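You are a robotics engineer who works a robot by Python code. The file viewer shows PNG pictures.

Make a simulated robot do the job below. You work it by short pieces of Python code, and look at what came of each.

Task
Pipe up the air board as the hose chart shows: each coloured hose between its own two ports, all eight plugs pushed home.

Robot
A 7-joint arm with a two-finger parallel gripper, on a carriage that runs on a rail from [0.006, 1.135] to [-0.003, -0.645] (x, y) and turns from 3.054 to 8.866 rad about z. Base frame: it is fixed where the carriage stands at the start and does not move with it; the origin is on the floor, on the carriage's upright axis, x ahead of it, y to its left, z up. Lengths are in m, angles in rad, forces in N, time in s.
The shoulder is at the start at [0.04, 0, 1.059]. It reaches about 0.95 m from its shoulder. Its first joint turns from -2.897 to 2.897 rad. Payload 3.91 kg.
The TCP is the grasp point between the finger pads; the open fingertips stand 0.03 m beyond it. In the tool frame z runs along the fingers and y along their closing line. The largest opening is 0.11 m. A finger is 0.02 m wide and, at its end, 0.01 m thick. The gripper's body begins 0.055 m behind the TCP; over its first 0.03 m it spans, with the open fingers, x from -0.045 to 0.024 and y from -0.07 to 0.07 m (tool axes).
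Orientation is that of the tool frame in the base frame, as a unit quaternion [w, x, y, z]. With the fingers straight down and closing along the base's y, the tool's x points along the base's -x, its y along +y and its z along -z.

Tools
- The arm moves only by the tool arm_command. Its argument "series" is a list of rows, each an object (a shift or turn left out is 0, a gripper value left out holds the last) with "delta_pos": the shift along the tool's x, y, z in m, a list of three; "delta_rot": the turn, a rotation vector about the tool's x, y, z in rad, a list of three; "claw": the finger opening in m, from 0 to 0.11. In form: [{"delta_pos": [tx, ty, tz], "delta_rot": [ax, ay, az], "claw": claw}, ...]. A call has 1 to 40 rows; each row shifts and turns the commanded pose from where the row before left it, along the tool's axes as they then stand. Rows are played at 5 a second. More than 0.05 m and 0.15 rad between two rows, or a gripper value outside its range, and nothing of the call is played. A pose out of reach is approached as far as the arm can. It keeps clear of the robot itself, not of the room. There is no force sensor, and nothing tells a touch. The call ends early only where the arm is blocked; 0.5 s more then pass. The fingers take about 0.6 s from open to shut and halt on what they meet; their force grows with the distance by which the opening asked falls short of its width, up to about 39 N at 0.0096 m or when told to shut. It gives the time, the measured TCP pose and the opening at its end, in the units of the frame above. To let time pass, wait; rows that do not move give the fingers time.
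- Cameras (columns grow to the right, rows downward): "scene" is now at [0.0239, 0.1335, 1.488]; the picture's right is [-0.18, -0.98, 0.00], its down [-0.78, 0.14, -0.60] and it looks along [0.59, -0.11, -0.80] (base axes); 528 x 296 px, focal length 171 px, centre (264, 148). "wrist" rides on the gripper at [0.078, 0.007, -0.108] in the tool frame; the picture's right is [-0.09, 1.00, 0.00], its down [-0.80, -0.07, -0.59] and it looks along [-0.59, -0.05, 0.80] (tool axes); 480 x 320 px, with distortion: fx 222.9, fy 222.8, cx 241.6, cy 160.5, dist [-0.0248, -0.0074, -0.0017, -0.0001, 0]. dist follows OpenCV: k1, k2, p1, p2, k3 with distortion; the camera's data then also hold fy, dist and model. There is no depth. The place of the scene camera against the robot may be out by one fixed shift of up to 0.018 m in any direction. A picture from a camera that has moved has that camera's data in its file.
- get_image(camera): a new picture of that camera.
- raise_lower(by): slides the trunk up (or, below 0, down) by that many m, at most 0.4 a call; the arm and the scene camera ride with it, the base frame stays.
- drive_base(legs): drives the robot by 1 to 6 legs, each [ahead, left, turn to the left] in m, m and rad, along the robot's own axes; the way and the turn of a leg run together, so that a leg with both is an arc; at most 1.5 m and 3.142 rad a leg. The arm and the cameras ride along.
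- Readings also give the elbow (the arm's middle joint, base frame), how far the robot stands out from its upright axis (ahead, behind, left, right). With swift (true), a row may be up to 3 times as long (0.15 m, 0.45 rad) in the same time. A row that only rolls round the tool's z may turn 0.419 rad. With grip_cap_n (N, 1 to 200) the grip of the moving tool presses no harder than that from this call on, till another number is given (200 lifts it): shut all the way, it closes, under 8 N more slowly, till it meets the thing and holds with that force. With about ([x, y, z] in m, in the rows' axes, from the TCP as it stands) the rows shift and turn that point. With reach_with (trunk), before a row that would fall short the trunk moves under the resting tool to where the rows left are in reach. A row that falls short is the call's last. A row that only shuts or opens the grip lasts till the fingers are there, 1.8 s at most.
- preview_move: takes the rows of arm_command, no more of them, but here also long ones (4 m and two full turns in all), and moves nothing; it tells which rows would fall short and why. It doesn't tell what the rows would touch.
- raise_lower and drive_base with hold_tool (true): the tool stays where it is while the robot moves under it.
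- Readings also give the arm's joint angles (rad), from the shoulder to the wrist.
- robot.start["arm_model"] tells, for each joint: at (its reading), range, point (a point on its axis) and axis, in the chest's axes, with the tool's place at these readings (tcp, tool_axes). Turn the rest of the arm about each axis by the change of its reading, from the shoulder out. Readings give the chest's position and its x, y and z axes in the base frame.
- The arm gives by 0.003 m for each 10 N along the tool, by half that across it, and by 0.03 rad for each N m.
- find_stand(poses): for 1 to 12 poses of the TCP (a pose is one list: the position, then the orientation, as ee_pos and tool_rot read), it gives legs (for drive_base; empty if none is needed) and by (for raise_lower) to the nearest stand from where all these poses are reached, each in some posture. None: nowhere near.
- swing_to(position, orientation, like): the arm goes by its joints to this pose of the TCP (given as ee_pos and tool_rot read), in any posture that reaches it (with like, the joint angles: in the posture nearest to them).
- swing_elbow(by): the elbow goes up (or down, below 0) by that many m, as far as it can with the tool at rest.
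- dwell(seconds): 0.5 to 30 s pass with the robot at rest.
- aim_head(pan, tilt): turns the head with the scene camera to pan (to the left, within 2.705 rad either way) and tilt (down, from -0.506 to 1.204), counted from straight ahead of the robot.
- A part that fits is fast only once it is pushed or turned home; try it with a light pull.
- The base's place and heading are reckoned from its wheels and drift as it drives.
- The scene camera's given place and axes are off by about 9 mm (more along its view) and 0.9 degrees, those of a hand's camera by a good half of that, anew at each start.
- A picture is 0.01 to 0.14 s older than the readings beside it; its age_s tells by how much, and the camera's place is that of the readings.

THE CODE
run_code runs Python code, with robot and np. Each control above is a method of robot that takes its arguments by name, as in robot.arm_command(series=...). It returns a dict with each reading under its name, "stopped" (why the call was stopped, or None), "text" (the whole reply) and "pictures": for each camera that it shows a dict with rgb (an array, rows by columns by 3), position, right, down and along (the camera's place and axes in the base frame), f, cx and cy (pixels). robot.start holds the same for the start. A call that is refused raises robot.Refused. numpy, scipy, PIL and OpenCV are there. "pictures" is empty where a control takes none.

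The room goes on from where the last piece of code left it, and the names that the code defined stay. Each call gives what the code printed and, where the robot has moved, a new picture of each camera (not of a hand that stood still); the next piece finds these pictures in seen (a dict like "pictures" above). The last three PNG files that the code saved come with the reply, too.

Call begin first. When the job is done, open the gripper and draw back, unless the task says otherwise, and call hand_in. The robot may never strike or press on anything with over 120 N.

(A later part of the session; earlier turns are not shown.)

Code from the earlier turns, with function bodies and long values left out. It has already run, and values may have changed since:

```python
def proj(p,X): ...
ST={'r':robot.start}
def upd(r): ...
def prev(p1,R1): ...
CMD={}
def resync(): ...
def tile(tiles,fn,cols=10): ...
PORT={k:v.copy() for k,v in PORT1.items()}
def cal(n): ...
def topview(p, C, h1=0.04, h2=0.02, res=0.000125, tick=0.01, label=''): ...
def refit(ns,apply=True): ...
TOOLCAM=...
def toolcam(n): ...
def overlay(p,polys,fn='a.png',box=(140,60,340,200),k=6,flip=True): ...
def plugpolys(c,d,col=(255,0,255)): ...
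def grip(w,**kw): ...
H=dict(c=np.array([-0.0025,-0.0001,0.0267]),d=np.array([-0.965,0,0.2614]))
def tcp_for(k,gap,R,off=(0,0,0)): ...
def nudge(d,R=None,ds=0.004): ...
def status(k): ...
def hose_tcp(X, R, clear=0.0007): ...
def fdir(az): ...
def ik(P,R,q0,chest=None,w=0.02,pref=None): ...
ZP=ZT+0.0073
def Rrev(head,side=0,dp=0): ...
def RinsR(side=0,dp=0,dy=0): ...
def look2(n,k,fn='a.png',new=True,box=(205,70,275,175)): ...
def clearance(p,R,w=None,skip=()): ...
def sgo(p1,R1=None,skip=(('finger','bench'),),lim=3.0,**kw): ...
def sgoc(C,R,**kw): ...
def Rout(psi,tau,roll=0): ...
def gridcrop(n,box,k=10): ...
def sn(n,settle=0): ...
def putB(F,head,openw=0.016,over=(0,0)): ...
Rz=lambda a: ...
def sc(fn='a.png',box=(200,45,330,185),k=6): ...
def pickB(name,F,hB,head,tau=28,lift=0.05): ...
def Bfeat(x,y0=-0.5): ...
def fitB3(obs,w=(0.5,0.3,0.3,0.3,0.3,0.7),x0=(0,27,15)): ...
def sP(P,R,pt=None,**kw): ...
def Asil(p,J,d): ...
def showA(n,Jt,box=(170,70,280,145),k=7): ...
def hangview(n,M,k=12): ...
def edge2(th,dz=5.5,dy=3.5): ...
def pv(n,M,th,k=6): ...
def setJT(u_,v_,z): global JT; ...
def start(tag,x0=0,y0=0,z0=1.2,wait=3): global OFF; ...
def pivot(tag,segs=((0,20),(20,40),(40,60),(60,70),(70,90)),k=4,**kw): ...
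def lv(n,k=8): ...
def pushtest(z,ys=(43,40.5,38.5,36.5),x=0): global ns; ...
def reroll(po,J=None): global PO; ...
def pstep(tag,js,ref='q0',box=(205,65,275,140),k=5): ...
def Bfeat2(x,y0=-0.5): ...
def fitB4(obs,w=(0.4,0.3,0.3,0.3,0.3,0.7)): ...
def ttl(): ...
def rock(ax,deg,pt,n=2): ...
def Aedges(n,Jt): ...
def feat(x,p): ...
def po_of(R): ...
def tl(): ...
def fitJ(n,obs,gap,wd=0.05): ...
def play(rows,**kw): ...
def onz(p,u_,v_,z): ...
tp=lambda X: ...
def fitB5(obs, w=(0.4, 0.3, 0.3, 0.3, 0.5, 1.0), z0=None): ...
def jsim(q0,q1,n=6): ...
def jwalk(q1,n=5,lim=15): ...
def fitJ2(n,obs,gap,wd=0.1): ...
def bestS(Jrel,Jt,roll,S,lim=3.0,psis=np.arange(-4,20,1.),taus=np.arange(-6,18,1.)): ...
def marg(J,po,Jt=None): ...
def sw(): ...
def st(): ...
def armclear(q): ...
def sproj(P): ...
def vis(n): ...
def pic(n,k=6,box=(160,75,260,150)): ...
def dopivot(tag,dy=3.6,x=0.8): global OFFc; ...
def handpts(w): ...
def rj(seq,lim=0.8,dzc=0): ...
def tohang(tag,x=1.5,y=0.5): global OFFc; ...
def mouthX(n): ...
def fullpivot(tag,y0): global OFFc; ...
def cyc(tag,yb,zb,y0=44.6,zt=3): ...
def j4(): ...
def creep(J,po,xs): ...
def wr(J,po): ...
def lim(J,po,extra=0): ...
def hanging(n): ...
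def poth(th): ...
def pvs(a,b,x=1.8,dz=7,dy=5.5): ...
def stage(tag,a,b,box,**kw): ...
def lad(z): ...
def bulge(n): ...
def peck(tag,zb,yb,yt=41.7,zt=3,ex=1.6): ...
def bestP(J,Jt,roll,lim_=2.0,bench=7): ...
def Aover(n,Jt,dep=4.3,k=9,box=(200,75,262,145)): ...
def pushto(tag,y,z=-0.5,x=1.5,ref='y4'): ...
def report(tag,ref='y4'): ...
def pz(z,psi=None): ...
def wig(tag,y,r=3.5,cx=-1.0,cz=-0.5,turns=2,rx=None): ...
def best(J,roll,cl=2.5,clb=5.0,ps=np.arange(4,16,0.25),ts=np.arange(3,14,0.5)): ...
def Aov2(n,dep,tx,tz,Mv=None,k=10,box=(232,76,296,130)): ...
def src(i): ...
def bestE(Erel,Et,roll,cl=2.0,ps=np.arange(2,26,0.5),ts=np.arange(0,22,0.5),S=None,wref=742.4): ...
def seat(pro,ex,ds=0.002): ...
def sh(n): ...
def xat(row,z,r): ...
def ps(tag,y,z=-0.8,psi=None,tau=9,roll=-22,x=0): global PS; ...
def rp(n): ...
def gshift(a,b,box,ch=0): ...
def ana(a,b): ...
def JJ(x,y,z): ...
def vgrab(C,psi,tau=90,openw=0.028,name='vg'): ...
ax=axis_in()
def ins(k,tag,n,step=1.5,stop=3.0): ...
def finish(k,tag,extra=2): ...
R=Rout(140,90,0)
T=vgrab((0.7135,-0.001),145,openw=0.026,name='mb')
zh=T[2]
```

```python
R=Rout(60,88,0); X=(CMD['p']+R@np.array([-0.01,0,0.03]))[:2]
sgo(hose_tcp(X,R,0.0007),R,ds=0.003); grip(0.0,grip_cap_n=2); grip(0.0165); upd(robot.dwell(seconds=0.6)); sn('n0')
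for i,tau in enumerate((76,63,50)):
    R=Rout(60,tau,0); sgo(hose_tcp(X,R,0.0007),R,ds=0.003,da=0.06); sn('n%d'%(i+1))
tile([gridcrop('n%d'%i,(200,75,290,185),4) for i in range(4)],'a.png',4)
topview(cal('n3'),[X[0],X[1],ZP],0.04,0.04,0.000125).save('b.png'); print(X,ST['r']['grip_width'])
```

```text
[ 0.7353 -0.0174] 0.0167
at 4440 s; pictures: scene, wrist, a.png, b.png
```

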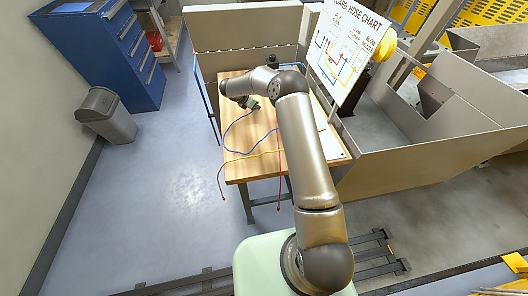

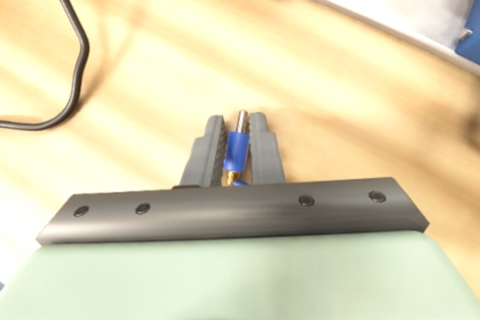

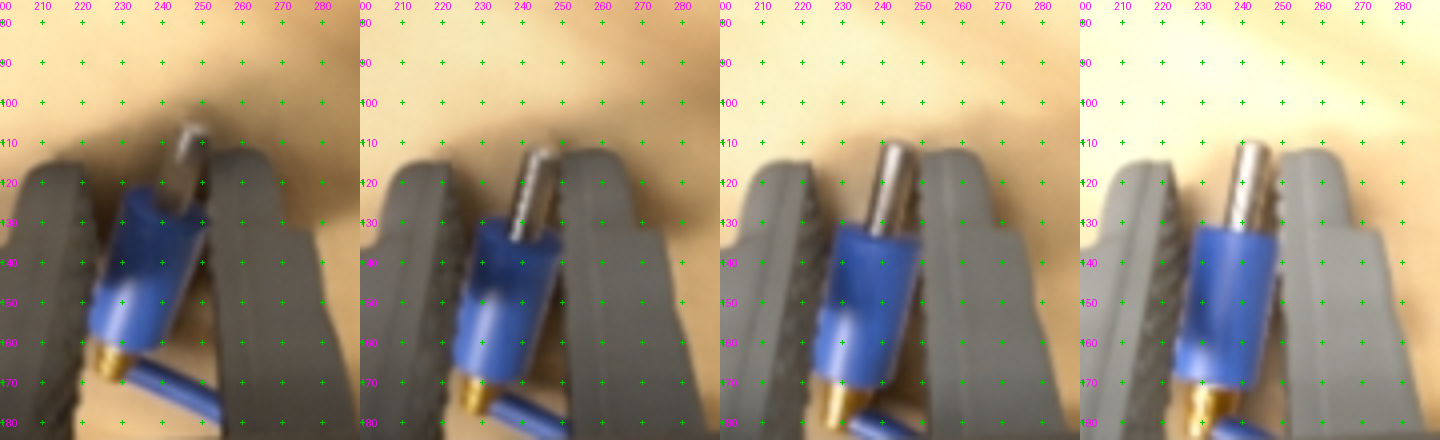

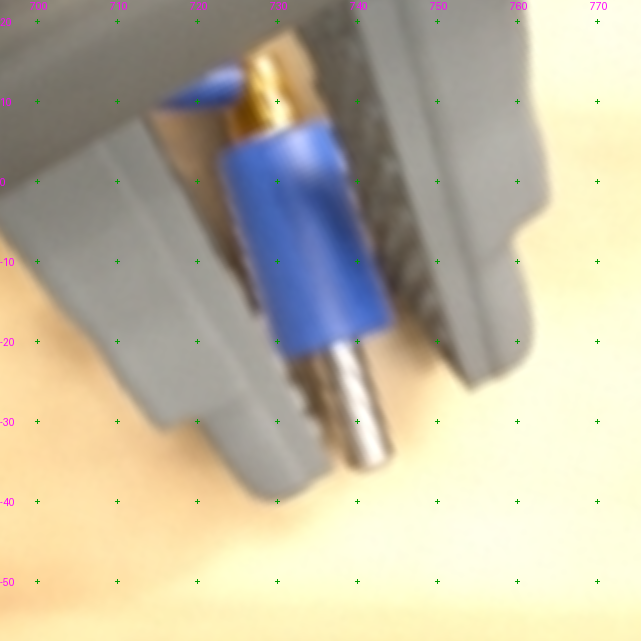

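```python
ims=[]; f=fdir(-72)
for i in range(3):
    X=X-0.0045*f[:2]; R=Rout(66,50,0); sgo(hose_tcp(X,R,0.0007),R,ds=0.003,da=0.05); n='n%d'%(i+4); sn(n); ims.append(gridcrop(n,(200,75,290,185),4))
tile(ims,'a.png',3)
topview(cal('n6'),[X[0],X[1],ZP],0.04,0.04,0.000125).save('b.png'); print(X,ST['r']['grip_width'])
```

```text
[ 0.7311 -0.0045] 0.0164
at 4443 s; pictures: scene, wrist, a.png, b.png
```

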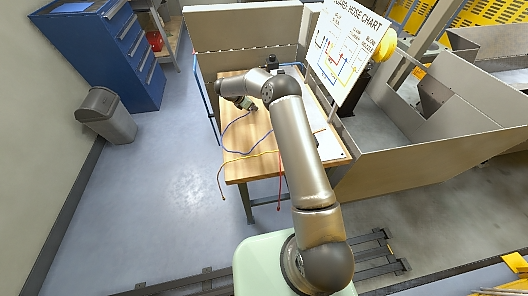

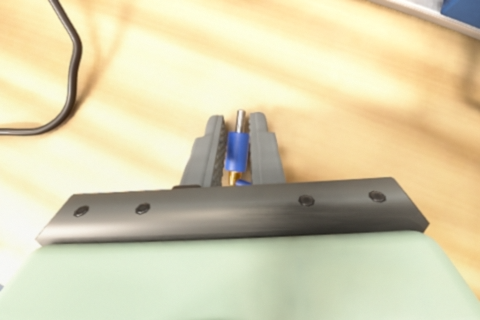

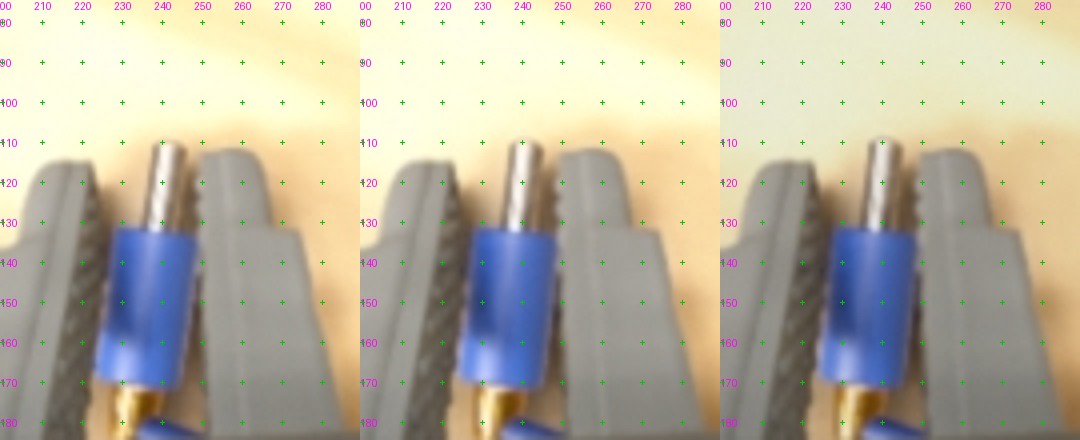

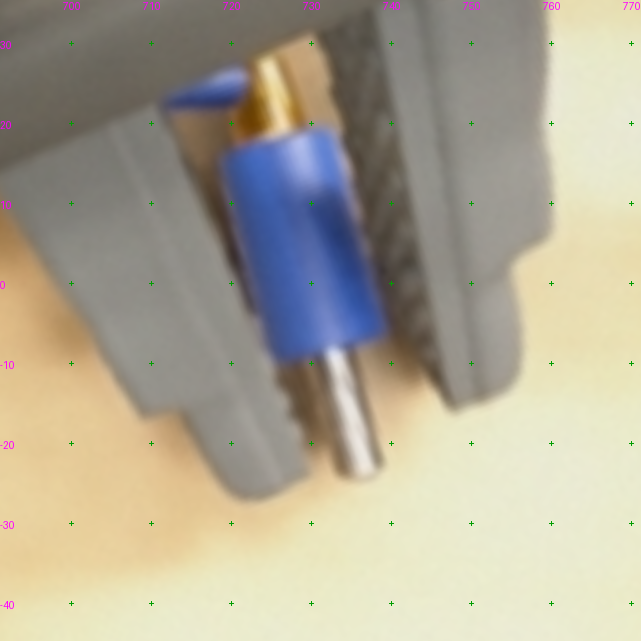

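```python
grip(0.0,grip_cap_n=200); print(ST['r']['grip_width']); zh=CMD['p'][2]
sgo(CMD['p']+[0,0,0.015],ds=0.006); ns=[]
for i,(P,psi) in enumerate((((0.76,0.02),30),((0.79,0.02),-5),((0.80,0.01),-40))):
    sgo([P[0],P[1],zh+0.02],Rout(psi,58,0),ds=0.012,da=0.1); sn('o%d'%i); ns.append('o%d'%i)
st(); sc('b.png',box=(205,60,315,180),k=7)
tile([gridcrop(n,(170,85,310,190),4) for n in ns],'a.png',3)
```

```text
0.0136
J [-220.1  158.4  -57.4] cmd [-220.8  159.6  -57.2] po [-39.5  58.   -0.4] q [ 0.5   1.3   1.23  1.04  2.13 -0.89 -0.3 ] sw 679.5 [-0.0007 -0.0436  0.9693]
at 4454 s; pictures: scene, wrist, b.png, a.png
```

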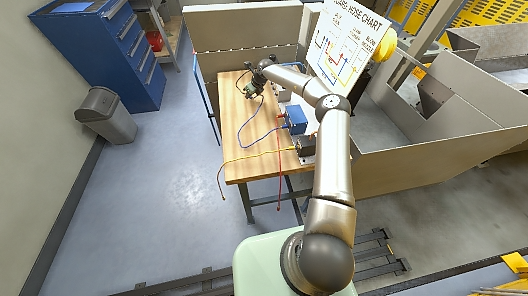

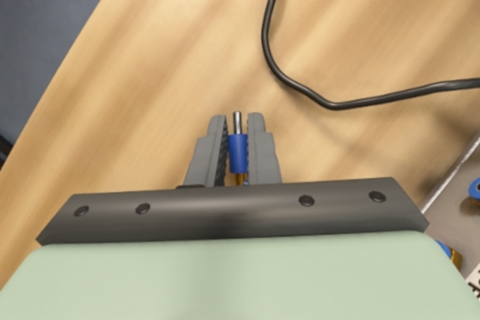

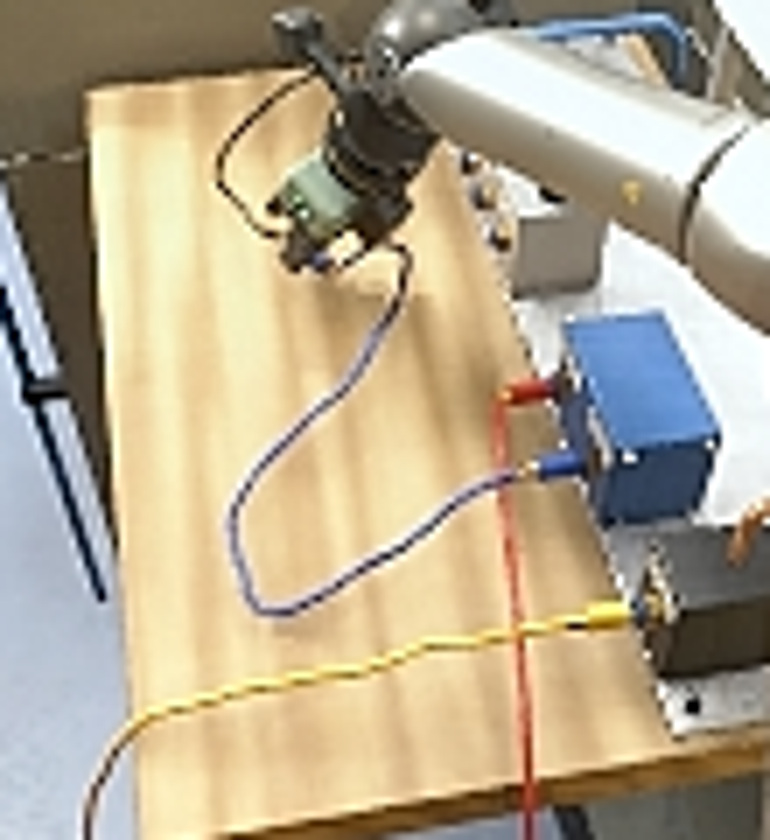

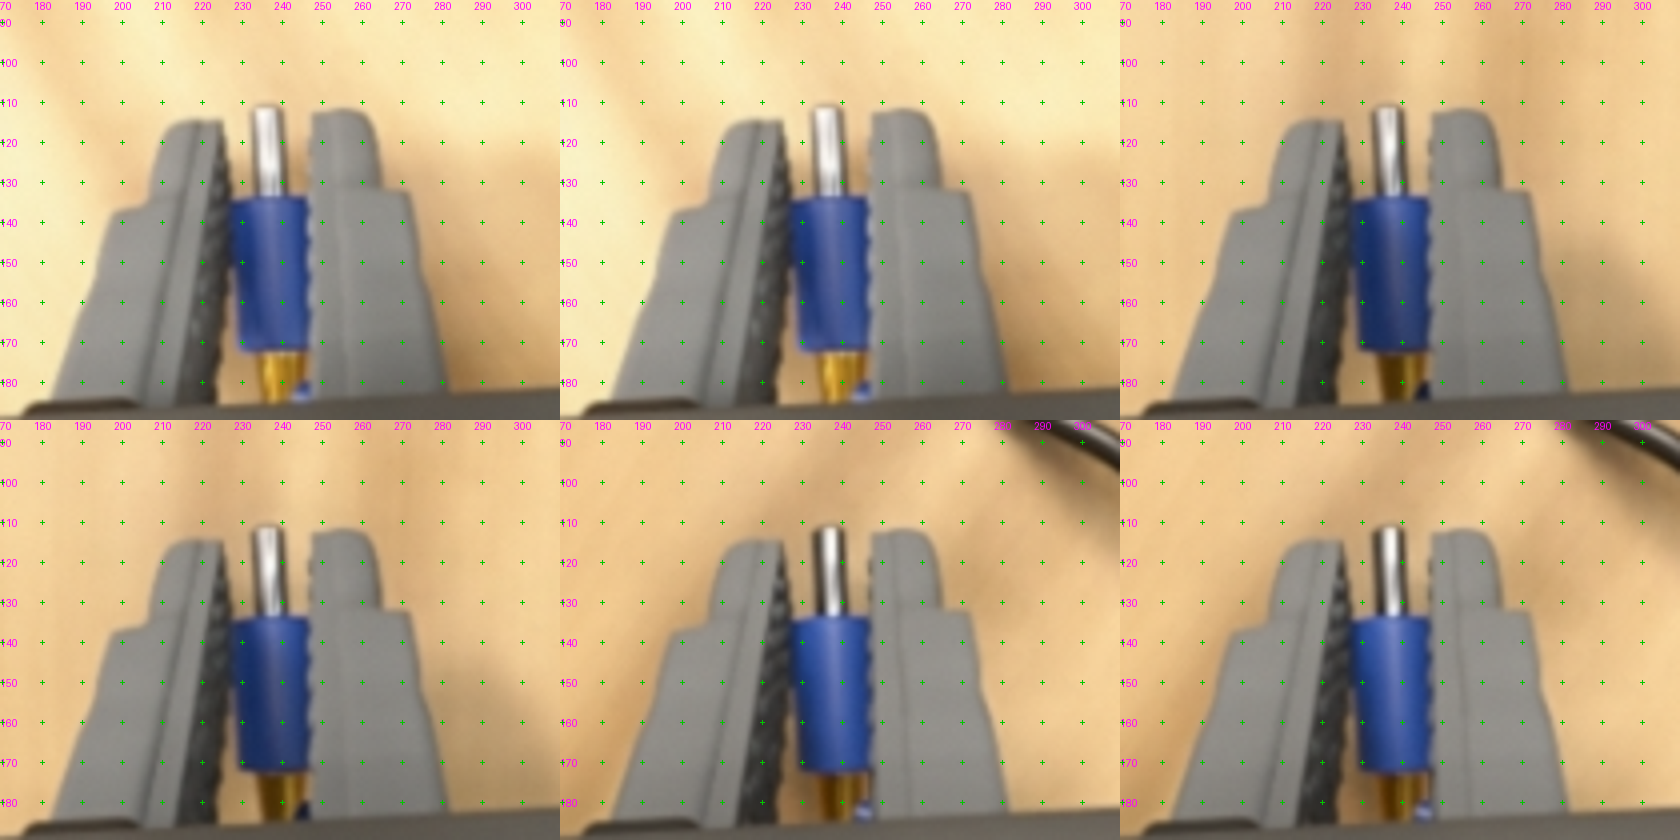

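```python
sgo([0.76,0.03,zh+0.015],Rout(0,52,0),ds=0.012,da=0.1); sgo([0.735,0.055,zh+0.010],Rout(45,50,0),ds=0.012,da=0.1); sgo([0.735,0.055,zh+0.0005],ds=0.003)
grip(0.0,grip_cap_n=2); grip(0.022); upd(robot.dwell(seconds=0.5)); grip(0.045); upd(robot.dwell(seconds=0.6)); sn('o3')
sgo(CMD['p']+[0.004,-0.004,0.02],ds=0.006); sgo(CMD['p']+[0,0,0.03],ds=0.012,claw=0.07); sn('o4')
tile([topview(cal(n),[0.735,0.04,ZP],0.07,0.06,0.0002,label=n) for n in ('o3','o4')],'a.png',2)
```

```text
at 4468 s; pictures: scene, wrist, a.png
```

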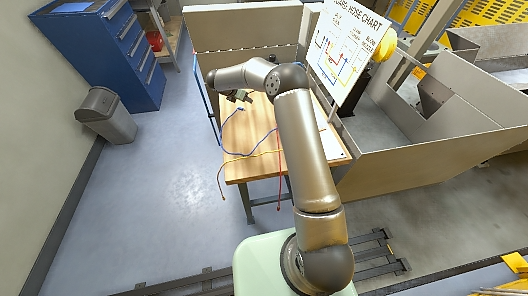

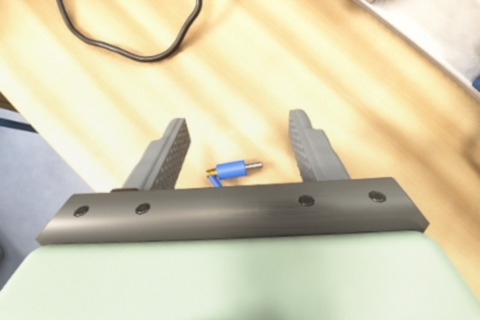

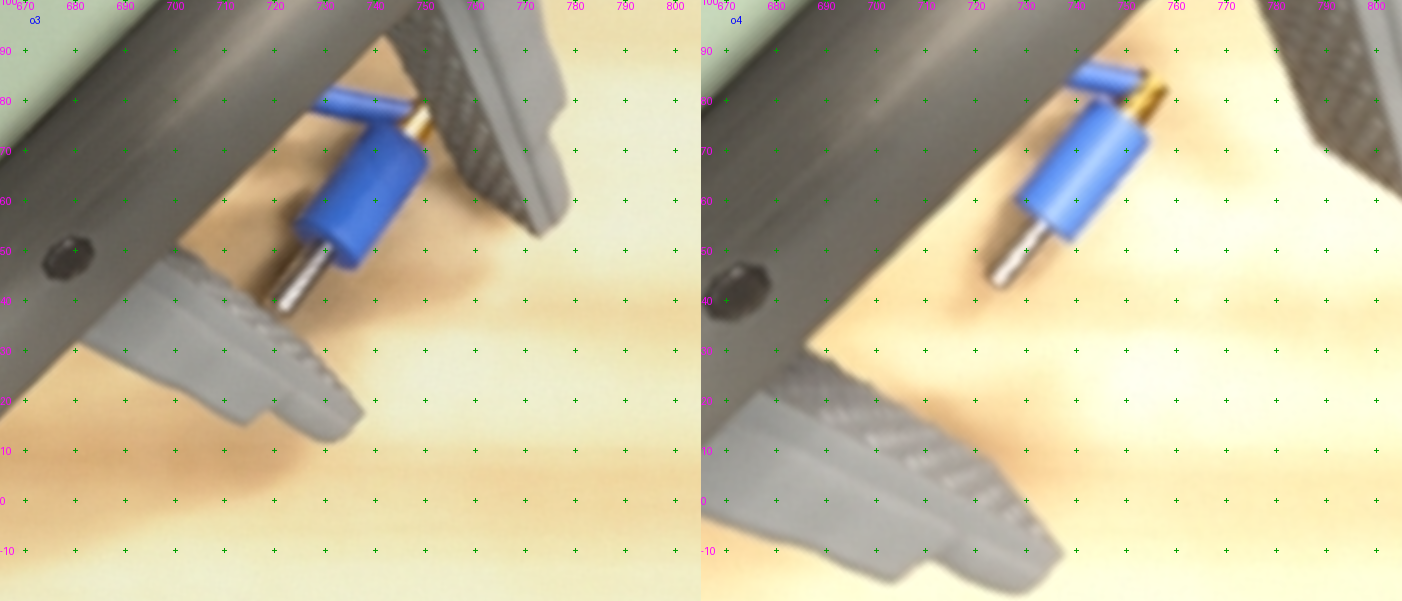

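```python
sgo(CMD['p']+[-0.01,0,0.03],ds=0.012)
r=upd(robot.drive_base(legs=[[0,0.12,0]],hold_tool=True)); resync(); print(r['text'][:300]); st()
R=Rout(96,50,0); T=hose_tcp(np.array([0.741,0.069]),R,0.0007); print(prev(T+[0,0,0.03],R),prev(T,R))
sgo([0.735,0.08,0.875],Rout(75,50,0),ds=0.015,da=0.1); sgo(T+[0,0,0.035],R,ds=0.015,da=0.1); sn('q0'); st()
topview(cal('q0'),[0.74,0.066,ZP],0.045,0.04,0.000125).save('a.png')
```

```text
time_s: 4471.6
ee_pos: [0.7293, 0.0508, 0.9085]
tool_rot: [0.132, 0.868, -0.36, 0.315]
grip_width: 0.0694
joint angles: [0.257, 0.799, 0.599, 1.436, 1.833, -0.967, 1.681]
elbow: [0.3318, 0.0214, 1.2166]
trunk travel left (down, up): [-0.415, 0.175]
robot x, y, heading: [-0.0032, 0.0773, 0.002]
stand
J [-288.7  141.6    8.2] cmd [-288.7  141.6    8.2] po [45.  50.  -0.1] q [ 0.26  0.8   0.6   1.44  1.83 -0.97  1.68] sw 607.2 [0.0005 0.0749 0.97  ]
every row is in reach every row is in reach
J [-315.5  157.3  -35.4] cmd [-314.8  157.4  -36. ] po [96.2 49.9 -0.2] q [-0.06  1.24  0.46  0.59  2.06 -1.68  2.03] sw 729.9 [0.0005 0.0749 0.9701]
at 4474 s; pictures: scene, wrist, a.png
```

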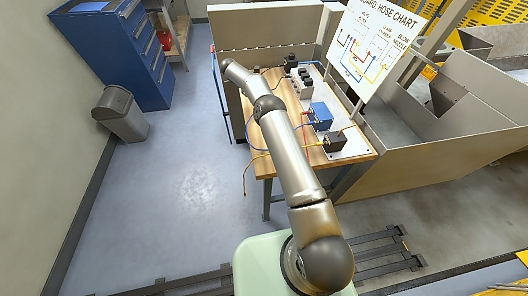

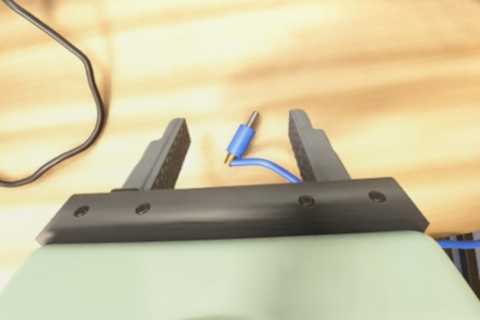

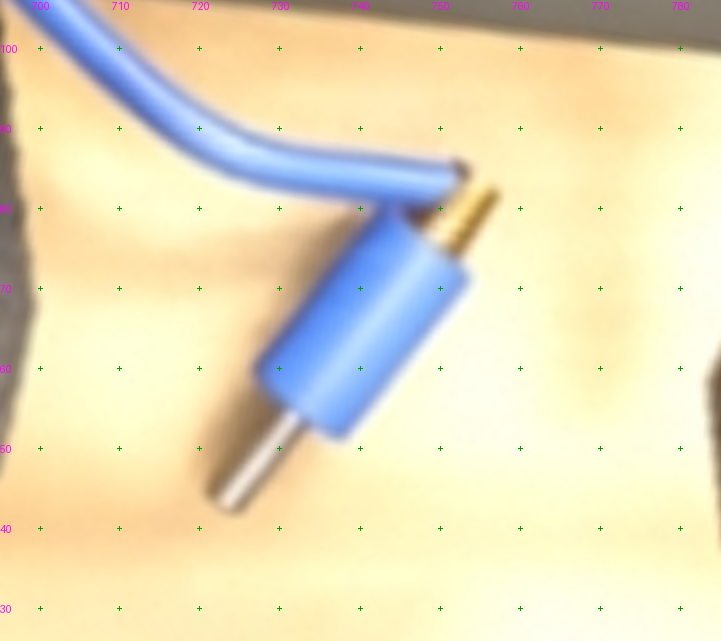

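```python
R=Rout(99,50,0); X=np.array([0.7408,0.0690]); T=hose_tcp(X,R,0.0007); print(prev(T,R))
sgo(T+[0,-0.004,0.02],R,ds=0.01,claw=0.038); sgo(T+[0,-0.002,0.006],R,ds=0.006); sgo(T,R,ds=0.003); sn('q1')
grip(0.026); sn('q2'); grip(0.019); sn('q3'); grip(0.0,grip_cap_n=200); sn('q4'); print(ST['r']['grip_width'])
tile([gridcrop('q%d'%i,(200,75,290,185),4) for i in range(1,5)],'a.png',4)
```

```text
every row is in reach
0.0135
at 4482 s; pictures: scene, wrist, a.png
```

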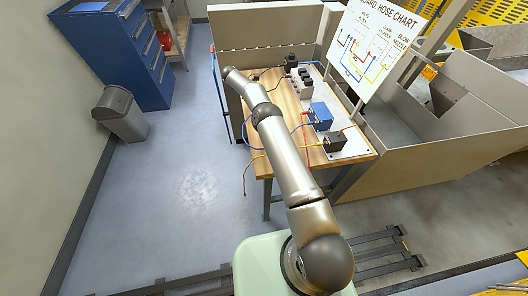

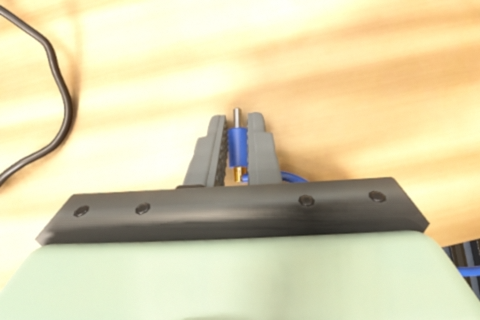

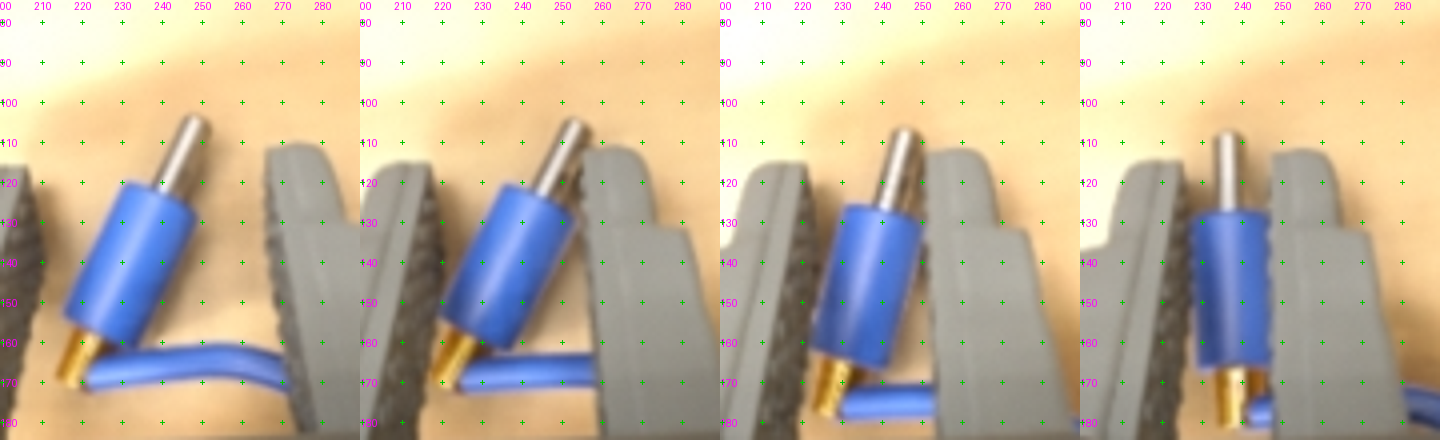

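```python
p2=cal('q4'); f=p2['Rt'][:,2].copy(); f[2]=0; f/=np.linalg.norm(f)
def rows_for(c,d):
    nn=np.array([d[2],0,-d[0]]); 
    P=[c+0.029*d,c+0.013*d,c-0.013*d,c-0.0235*d]; return proj(TOOLCAM,np.array(P))[:,1].round(1)
d=p2['Rt'].T@f; d[1]=0; d/=np.linalg.norm(d)
c0=p2['Rt'].T@(np.array([X[0],X[1],ZP])-p2['t']); c0[1]=-0.0002
for s in (-0.004,-0.006,-0.007,-0.008): print(s,rows_for(c0+s*d,d))
print('black',rows_for(H['c'],H['d']),H, c0,d)
Hb=dict(H); H.update(c=c0-0.007*d,d=d)
sgo(CMD['p']+[0,-0.01,0.05],ds=0.012); sn('q5')
tile([overlay(toolcam(n),plugpolys(H['c'],H['d']),None,box=(205,95,275,190),k=7,flip=False) for n in ('q4','q5')]+[overlay(toolcam('f4'),plugpolys(Hb['c'],Hb['d']),None,box=(205,85,275,180),k=7,flip=False)],'a.png',3)
```

```text
-0.004 [101.2 123.3 159.9 174.9]
-0.006 [103.9 126.1 162.7 177.7]
-0.007 [105.3 127.5 164.2 179.2]
-0.008 [106.7 128.9 165.6 180.6]
black [ 93.7 115.8 152.5 167.4] {'c': array([-0.0038, -0.0002,  0.0268]), 'd': array([0.7673, 0.    , 0.6413])} [-0.0051 -0.0002  0.0266] [0.7649 0.     0.6441]
at 4486 s; pictures: scene, wrist, a.png
```

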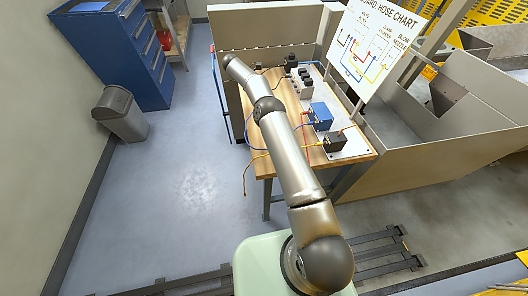

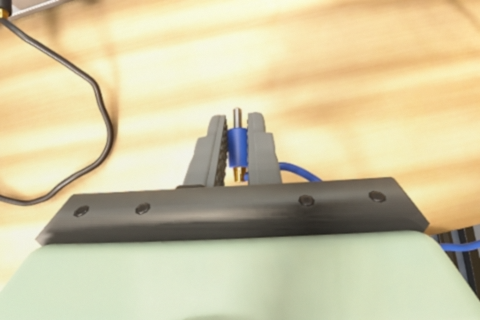

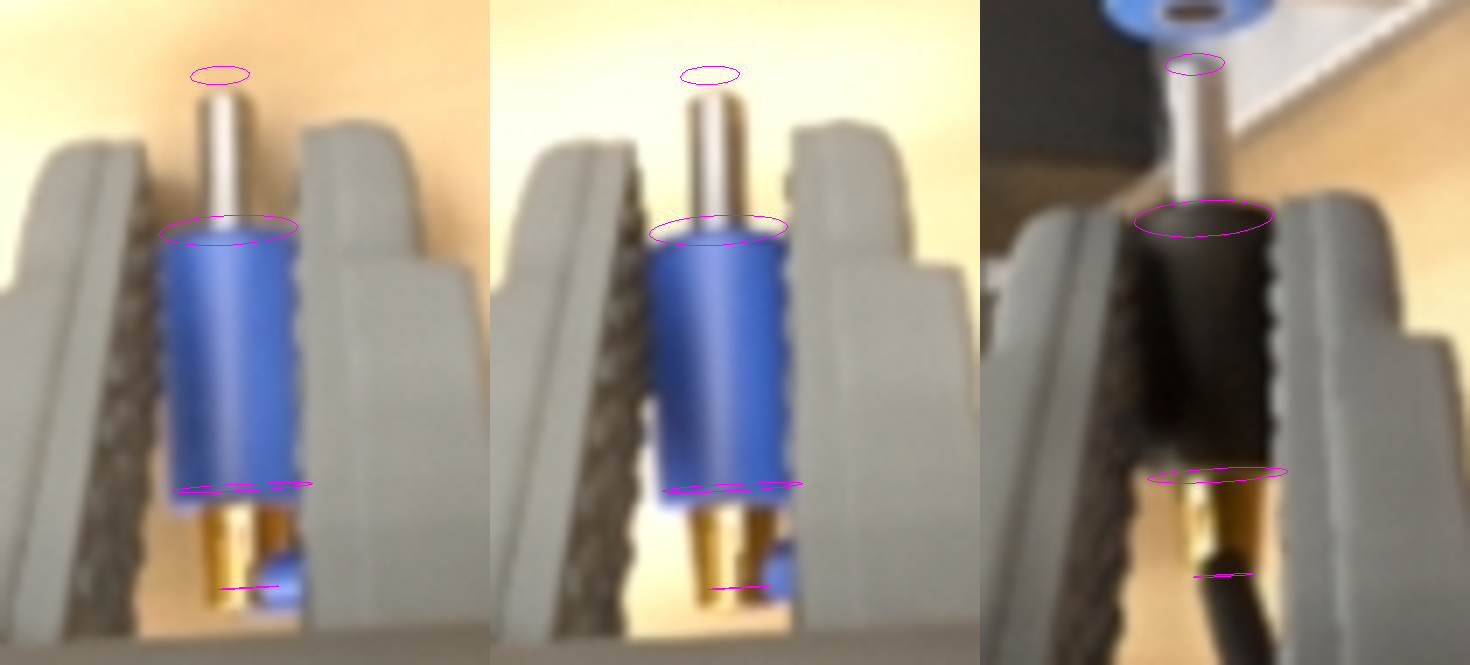

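```python
H['c']=H['c']-0.0017*H['d']
R=RinsR(-45)
for gap in (0.03,-0.008,-0.016):
    T=tcp_for('GRIP',gap,R); q,e=ik(T,R,ST['r']['joint angles'],w=0.002,pref=0.3); print(gap,q.round(2),round(e,4),clearance(T,R)[:3])
sgoc([0.77,0.02,0.88],Rrev(-90,-20),ds=0.02,da=0.1); sn('f0')
sgo(tcp_for('GRIP',0.045,R,(-0.012,0,0.03)),R,ds=0.02,da=0.1); sn('f1'); st()
sgo(tcp_for('GRIP',0.028,R,(0,0,0.004)),R,ds=0.012); sn('f2')
sgo(tcp_for('GRIP',0.016,R),R,ds=0.006); sn('f3'); st()
x=refit(['f0','f1','f2','f3'],apply=False)
e,s_=look2('f3','GRIP',new=False,box=(205,65,275,170))
```

```text
0.03 [ 0.12  1.15  0.3   0.88  1.68 -0.88  2.67] 0.0 [(30.5, 'finger', 'pSUPPLY'), (35.5, 'finger', 'bench'), (36.5, 'finger', 'cGRIP')]
-0.008 [ 0.18  1.15  0.3   0.87  1.68 -0.84  2.64] 0.0 [(0.2, 'finger', 'cGRIP'), (12.9, 'finger', 'cOPEN'), (14.5, 'finger', 'valve')]
-0.016 [ 0.19  1.16  0.3   0.87  1.68 -0.83  2.63] 0.0 [(-2.1, 'finger', 'cGRIP'), (6.5, 'finger', 'valve'), (7.6, 'finger', 'cOPEN')]
J [-173.5   33.9   10.8] cmd [-175.7   33.6   11.1] po [50.  32.8 57.5] q [ 0.12  1.08  0.32  0.94  1.68 -0.92  2.68] sw 693.6 [0.0005 0.0749 0.9701]
J [-163.9    4.   -18.9] cmd [-164.3    4.4  -18.8] po [50.  32.7 57.5] q [ 0.15  1.15  0.31  0.88  1.66 -0.87  2.67] sw 702.0 [0.0005 0.0749 0.97  ]
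refit [('f0', 'OPEN'), ('f0', 'GRIP'), ('f1', 'OPEN'), ('f1', 'GRIP'), ('f2', 'OPEN'), ('f2', 'GRIP'), ('f3', 'GRIP')] shift mm [-0.1 -0.3  0.1] yaw deg -0.2 cost 2.1
f3 tip-port [ 0.6 15.5 -0.1] bore at [-1.8  0.   2.1] s 0.85 tip-bore [ 2.4 15.5 -2.2] axis err deg [-0.   0.  -0.1]
at 4491 s; pictures: scene, wrist, a.png
```

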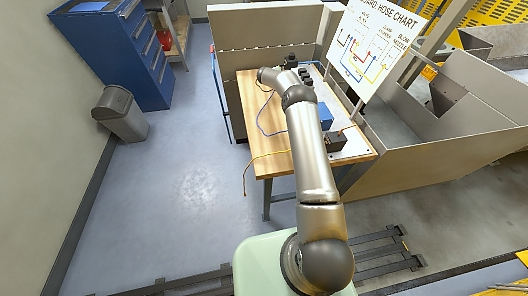

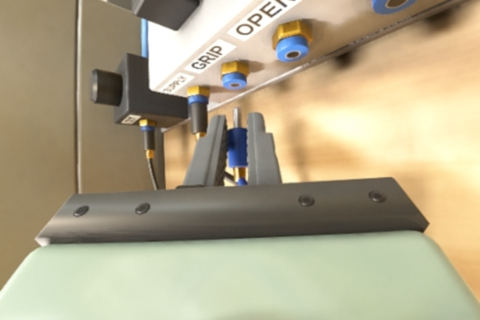

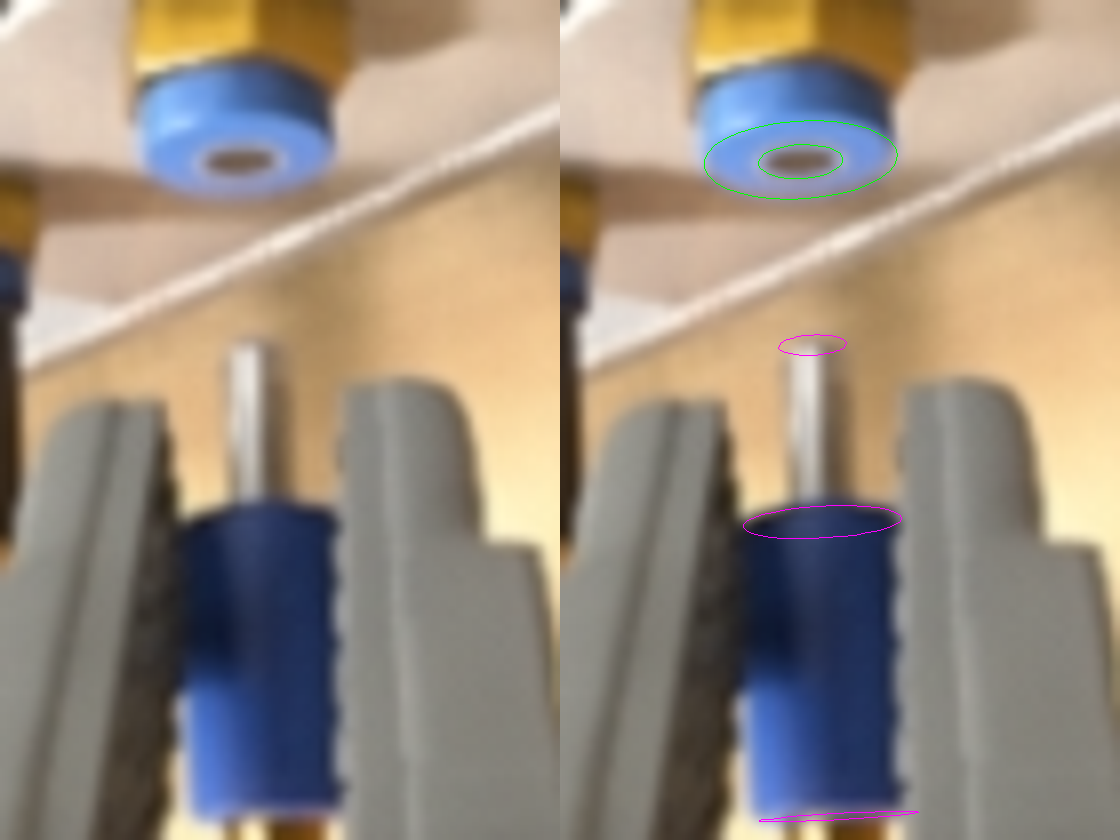

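```python
for k in PORT: PORT[k]=PORT[k]+np.array([0,-0.0006,0])
nudge(ax*0.011+[0.0002,0,0],ds=0.004); e,s_=look2('f4','GRIP',fn=None); lat=(e[0]+e[2])*0.7071; print('lateral',lat*1000)
nudge([-0.5*lat*0.7071,0,-0.5*lat*0.7071]); BI=(212,85,262,138)
ins('GRIP','ja',9)
```

```text
f4 tip-port [-0.5  4.9  0.6] bore at [-1.7  0.   0.4] s 0.62 tip-bore [1.3 4.9 0.2] axis err deg [-0.   0.  -0.1]
lateral 1.0274616295455559
tip meas [ 0.1  3.1 -0.9] cmd [-0.   4.  -0.4] lag [ 0.1 -0.9 -0.5] rot [ 0.08 -0.08  0.02] w 0.0135
tip meas [-0.3  1.2 -1.1] cmd [-0.   2.5 -0.4] lag [-0.2 -1.3 -0.7] rot [ 0.1  -0.1  -0.06] w 0.0135
tip meas [ 0.1  0.8 -1.5] cmd [-0.   1.  -0.4] lag [ 0.1 -0.1 -1.1] rot [ 0.06 -0.06  0.02] w 0.0135
tip meas [-0.5 -1.7 -0.2] cmd [-0.  -0.5 -0.4] lag [-0.4 -1.2  0.2] rot [ 0.11 -0.11 -0.06] w 0.0135
tip meas [ 0.  -2.8 -0.8] cmd [-0.  -2.  -0.4] lag [ 0.1 -0.8 -0.4] rot [ 0.13 -0.07 -0.01] w 0.0135
tip meas [ 0.3 -2.7 -0.8] cmd [-0.  -3.5 -0.4] lag [ 0.3  0.9 -0.4] rot [ 0.13 -0.08  0.04] w 0.0135
tip meas [ 0.7 -4.7  0.4] cmd [-0.  -5.  -0.4] lag [0.8 0.4 0.7] rot [ 0.1  -0.21  0.19] w 0.0135
tip meas [ 0.5 -5.6  0.1] cmd [-0.  -6.5 -0.4] lag [0.6 0.9 0.5] rot [ 0.19 -0.22  0.11] w 0.0135
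tip meas [ 0.3 -6.5 -0.3] cmd [-0.1 -8.  -0.4] lag [0.3 1.5 0.1] rot [ 0.23 -0.17  0.25] w 0.0135
at 4497 s; pictures: scene, wrist, a.png
```

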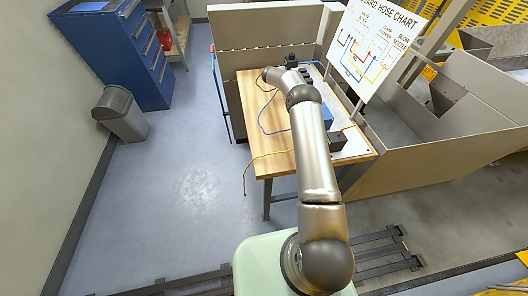

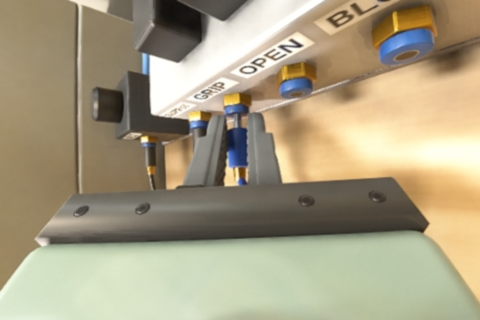

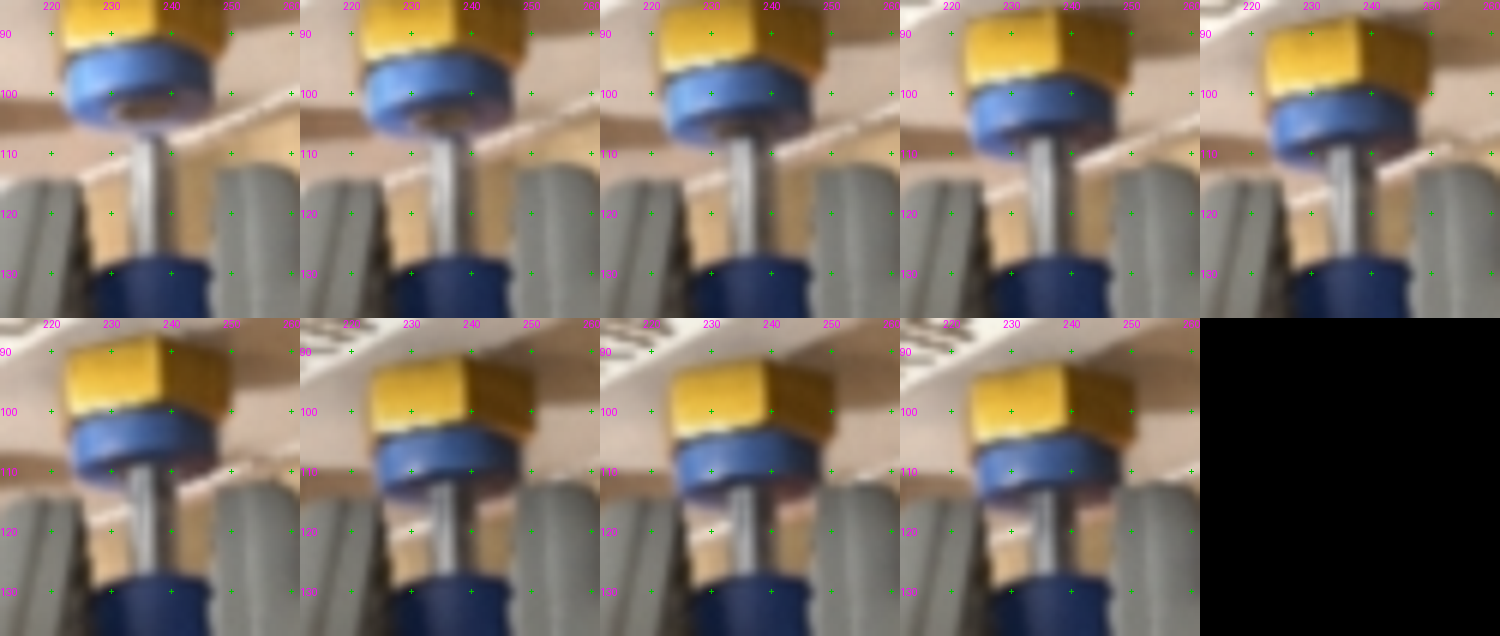

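```python
nudge([0.0005,0,0.0004]); ins('GRIP','jb',4,step=1.2,stop=4.6)
```

```text
tip meas [ 0.3 -6.6 -0.2] cmd [ 0.4 -9.2  0. ] lag [-0.1  2.6 -0.2] rot [ 0.24 -0.05  0.09] w 0.0135
tip meas [ 0.1 -7.6 -0.2] cmd [  0.4 -10.4   0. ] lag [-0.3  2.8 -0.3] rot [ 0.26 -0.09  0.15] w 0.0135
tip meas [ 0.4 -7.5  0.7] cmd [  0.4 -11.6   0. ] lag [0.  4.2 0.7] rot [ 0.3  -0.13  0.11] w 0.0135
tip meas [ 0.5 -6.8  0.4] cmd [  0.4 -12.8   0. ] lag [0.1 6.1 0.4] rot [ 0.45 -0.08  0.12] w 0.0135
at 4499 s; pictures: scene, wrist, a.png
```

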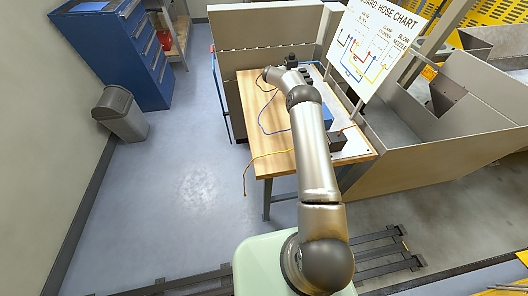

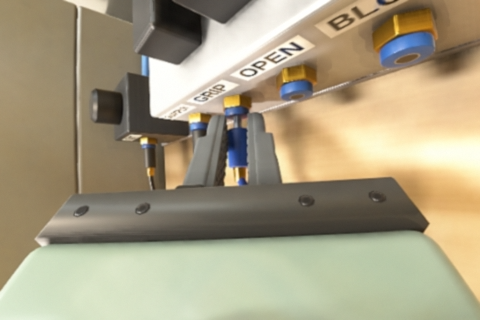

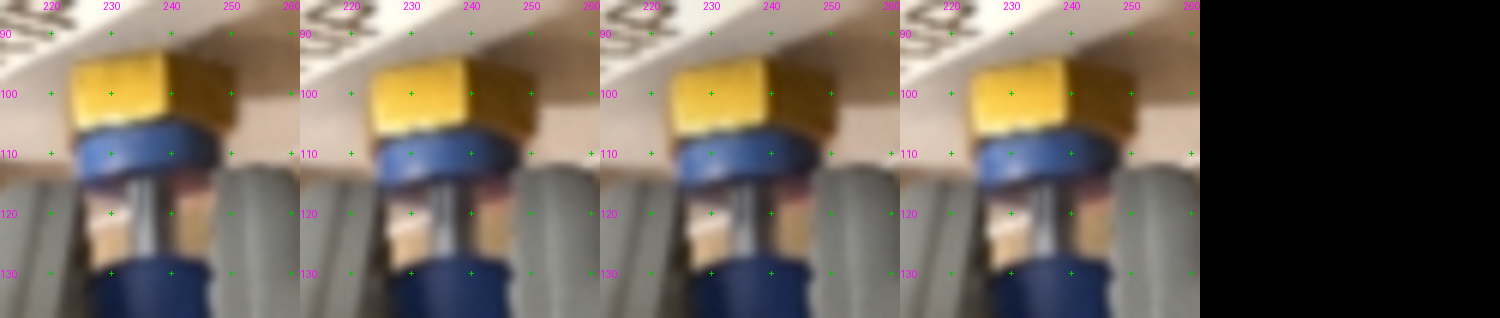

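```python
nudge(-ax*0.0045,ds=0.002); sn('jc0'); status('GRIP'); BJ=(212,85,262,185)
grip(0.0,grip_cap_n=2); grip(0.020); sn('jc1')
nudge(-ax*0.004,ds=0.002); sn('jc2'); nudge(-ax*0.0055,ds=0.002); sn('jc3'); status('GRIP')
tile([gridcrop('jc%d'%i,BJ,6) for i in range(4)],'a.png',4)
```

```text
tip meas [ 0.1 -7.7 -0. ] cmd [ 0.4 -8.3  0. ] lag [-0.4  0.6 -0.1] rot [ 0.18 -0.08  0.02] w 0.0135
tip meas [ 0.1  0.5 -0.8] cmd [0.5 1.2 0. ] lag [-0.4 -0.7 -0.8] rot [-0.02 -0.16  0.03] w 0.0195
at 4503 s; pictures: scene, wrist, a.png
```

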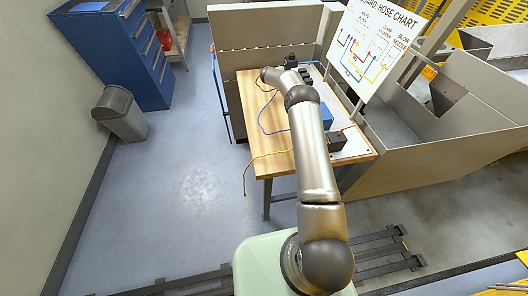

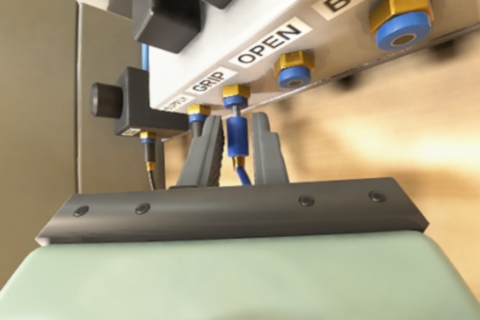

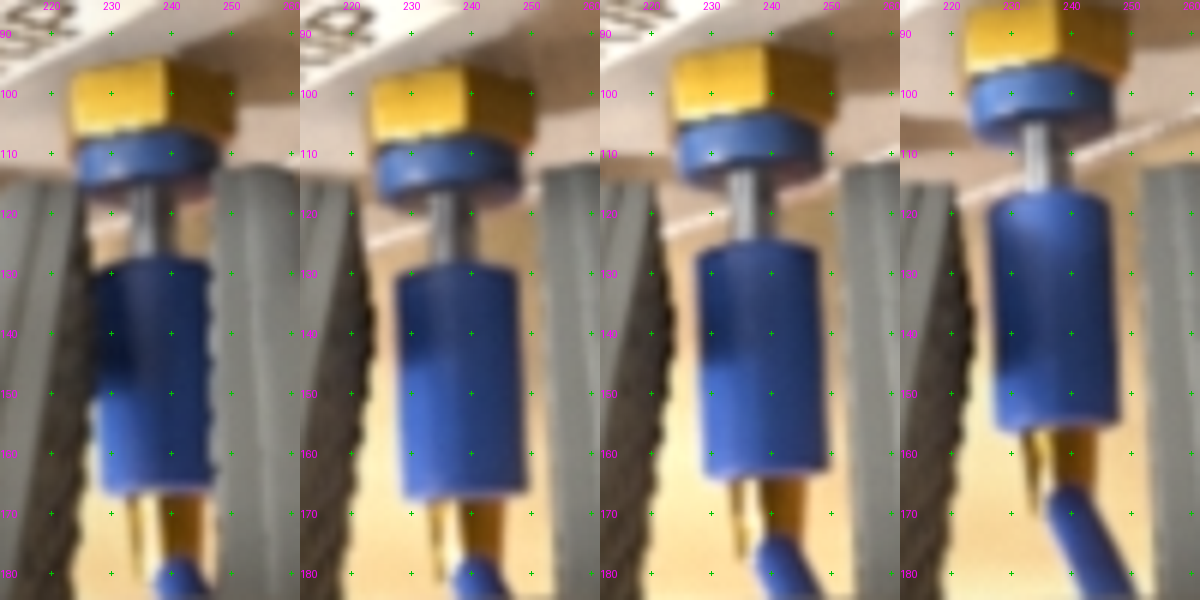

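```python
nudge(-ax*0.0022,ds=0.002); grip(0.0,grip_cap_n=200); sn('jd'); print(ST['r']['grip_width'])
H['c']=H['c']+0.0100*H['d']; status('GRIP'); overlay(toolcam('jd'),plugpolys(H['c'],H['d']),'b.png',box=(205,80,275,185),k=6,flip=False)
BI=(212,80,262,130); ins('GRIP','je',10,step=1.65,stop=10)
```

```text
0.0135
tip meas [-0.1 -6.6 -0.9] cmd [ 0.4 -6.6  0. ] lag [-0.5  0.  -1. ] rot [ 0.05 -0.15  0.02] w 0.0135
tip meas [-0.2 -7.6 -1.6] cmd [ 0.4 -8.3  0. ] lag [-0.6  0.7 -1.6] rot [ 0.05 -0.04  0.03] w 0.0135
tip meas [-0.3 -8.3  0.3] cmd [ 0.4 -9.9  0. ] lag [-0.7  1.7  0.3] rot [ 0.13 -0.24  0.21] w 0.0134
tip meas [-0.3 -9.2 -0.3] cmd [  0.4 -11.6   0. ] lag [-0.8  2.4 -0.3] rot [ 0.19 -0.22  0.31] w 0.0134
tip meas [ -0.3 -10.6  -0.4] cmd [  0.4 -13.2   0. ] lag [-0.7  2.6 -0.4] rot [ 0.18 -0.19  0.34] w 0.0134
tip meas [ -0.2 -11.    0.4] cmd [  0.4 -14.9   0. ] lag [-0.6  3.9  0.3] rot [ 0.19 -0.13  0.17] w 0.0134
tip meas [  0.4 -10.8  -0. ] cmd [  0.4 -16.5   0. ] lag [-0.   5.7 -0.1] rot [ 0.29 -0.2   0.31] w 0.0134
tip meas [  0.1 -12.   -0.3] cmd [  0.4 -18.2   0. ] lag [-0.3  6.2 -0.3] rot [ 0.42 -0.13  0.47] w 0.0134
tip meas [  0.5 -11.6   0. ] cmd [  0.4 -19.8   0. ] lag [ 0.1  8.2 -0. ] rot [ 0.47 -0.16  0.37] w 0.0134
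tip meas [  0.9 -11.2   0.3] cmd [  0.4 -21.5   0. ] lag [ 0.5 10.3  0.3] rot [ 0.47 -0.13  0.57] w 0.0134
at 4508 s; pictures: scene, wrist, b.png, a.png
```

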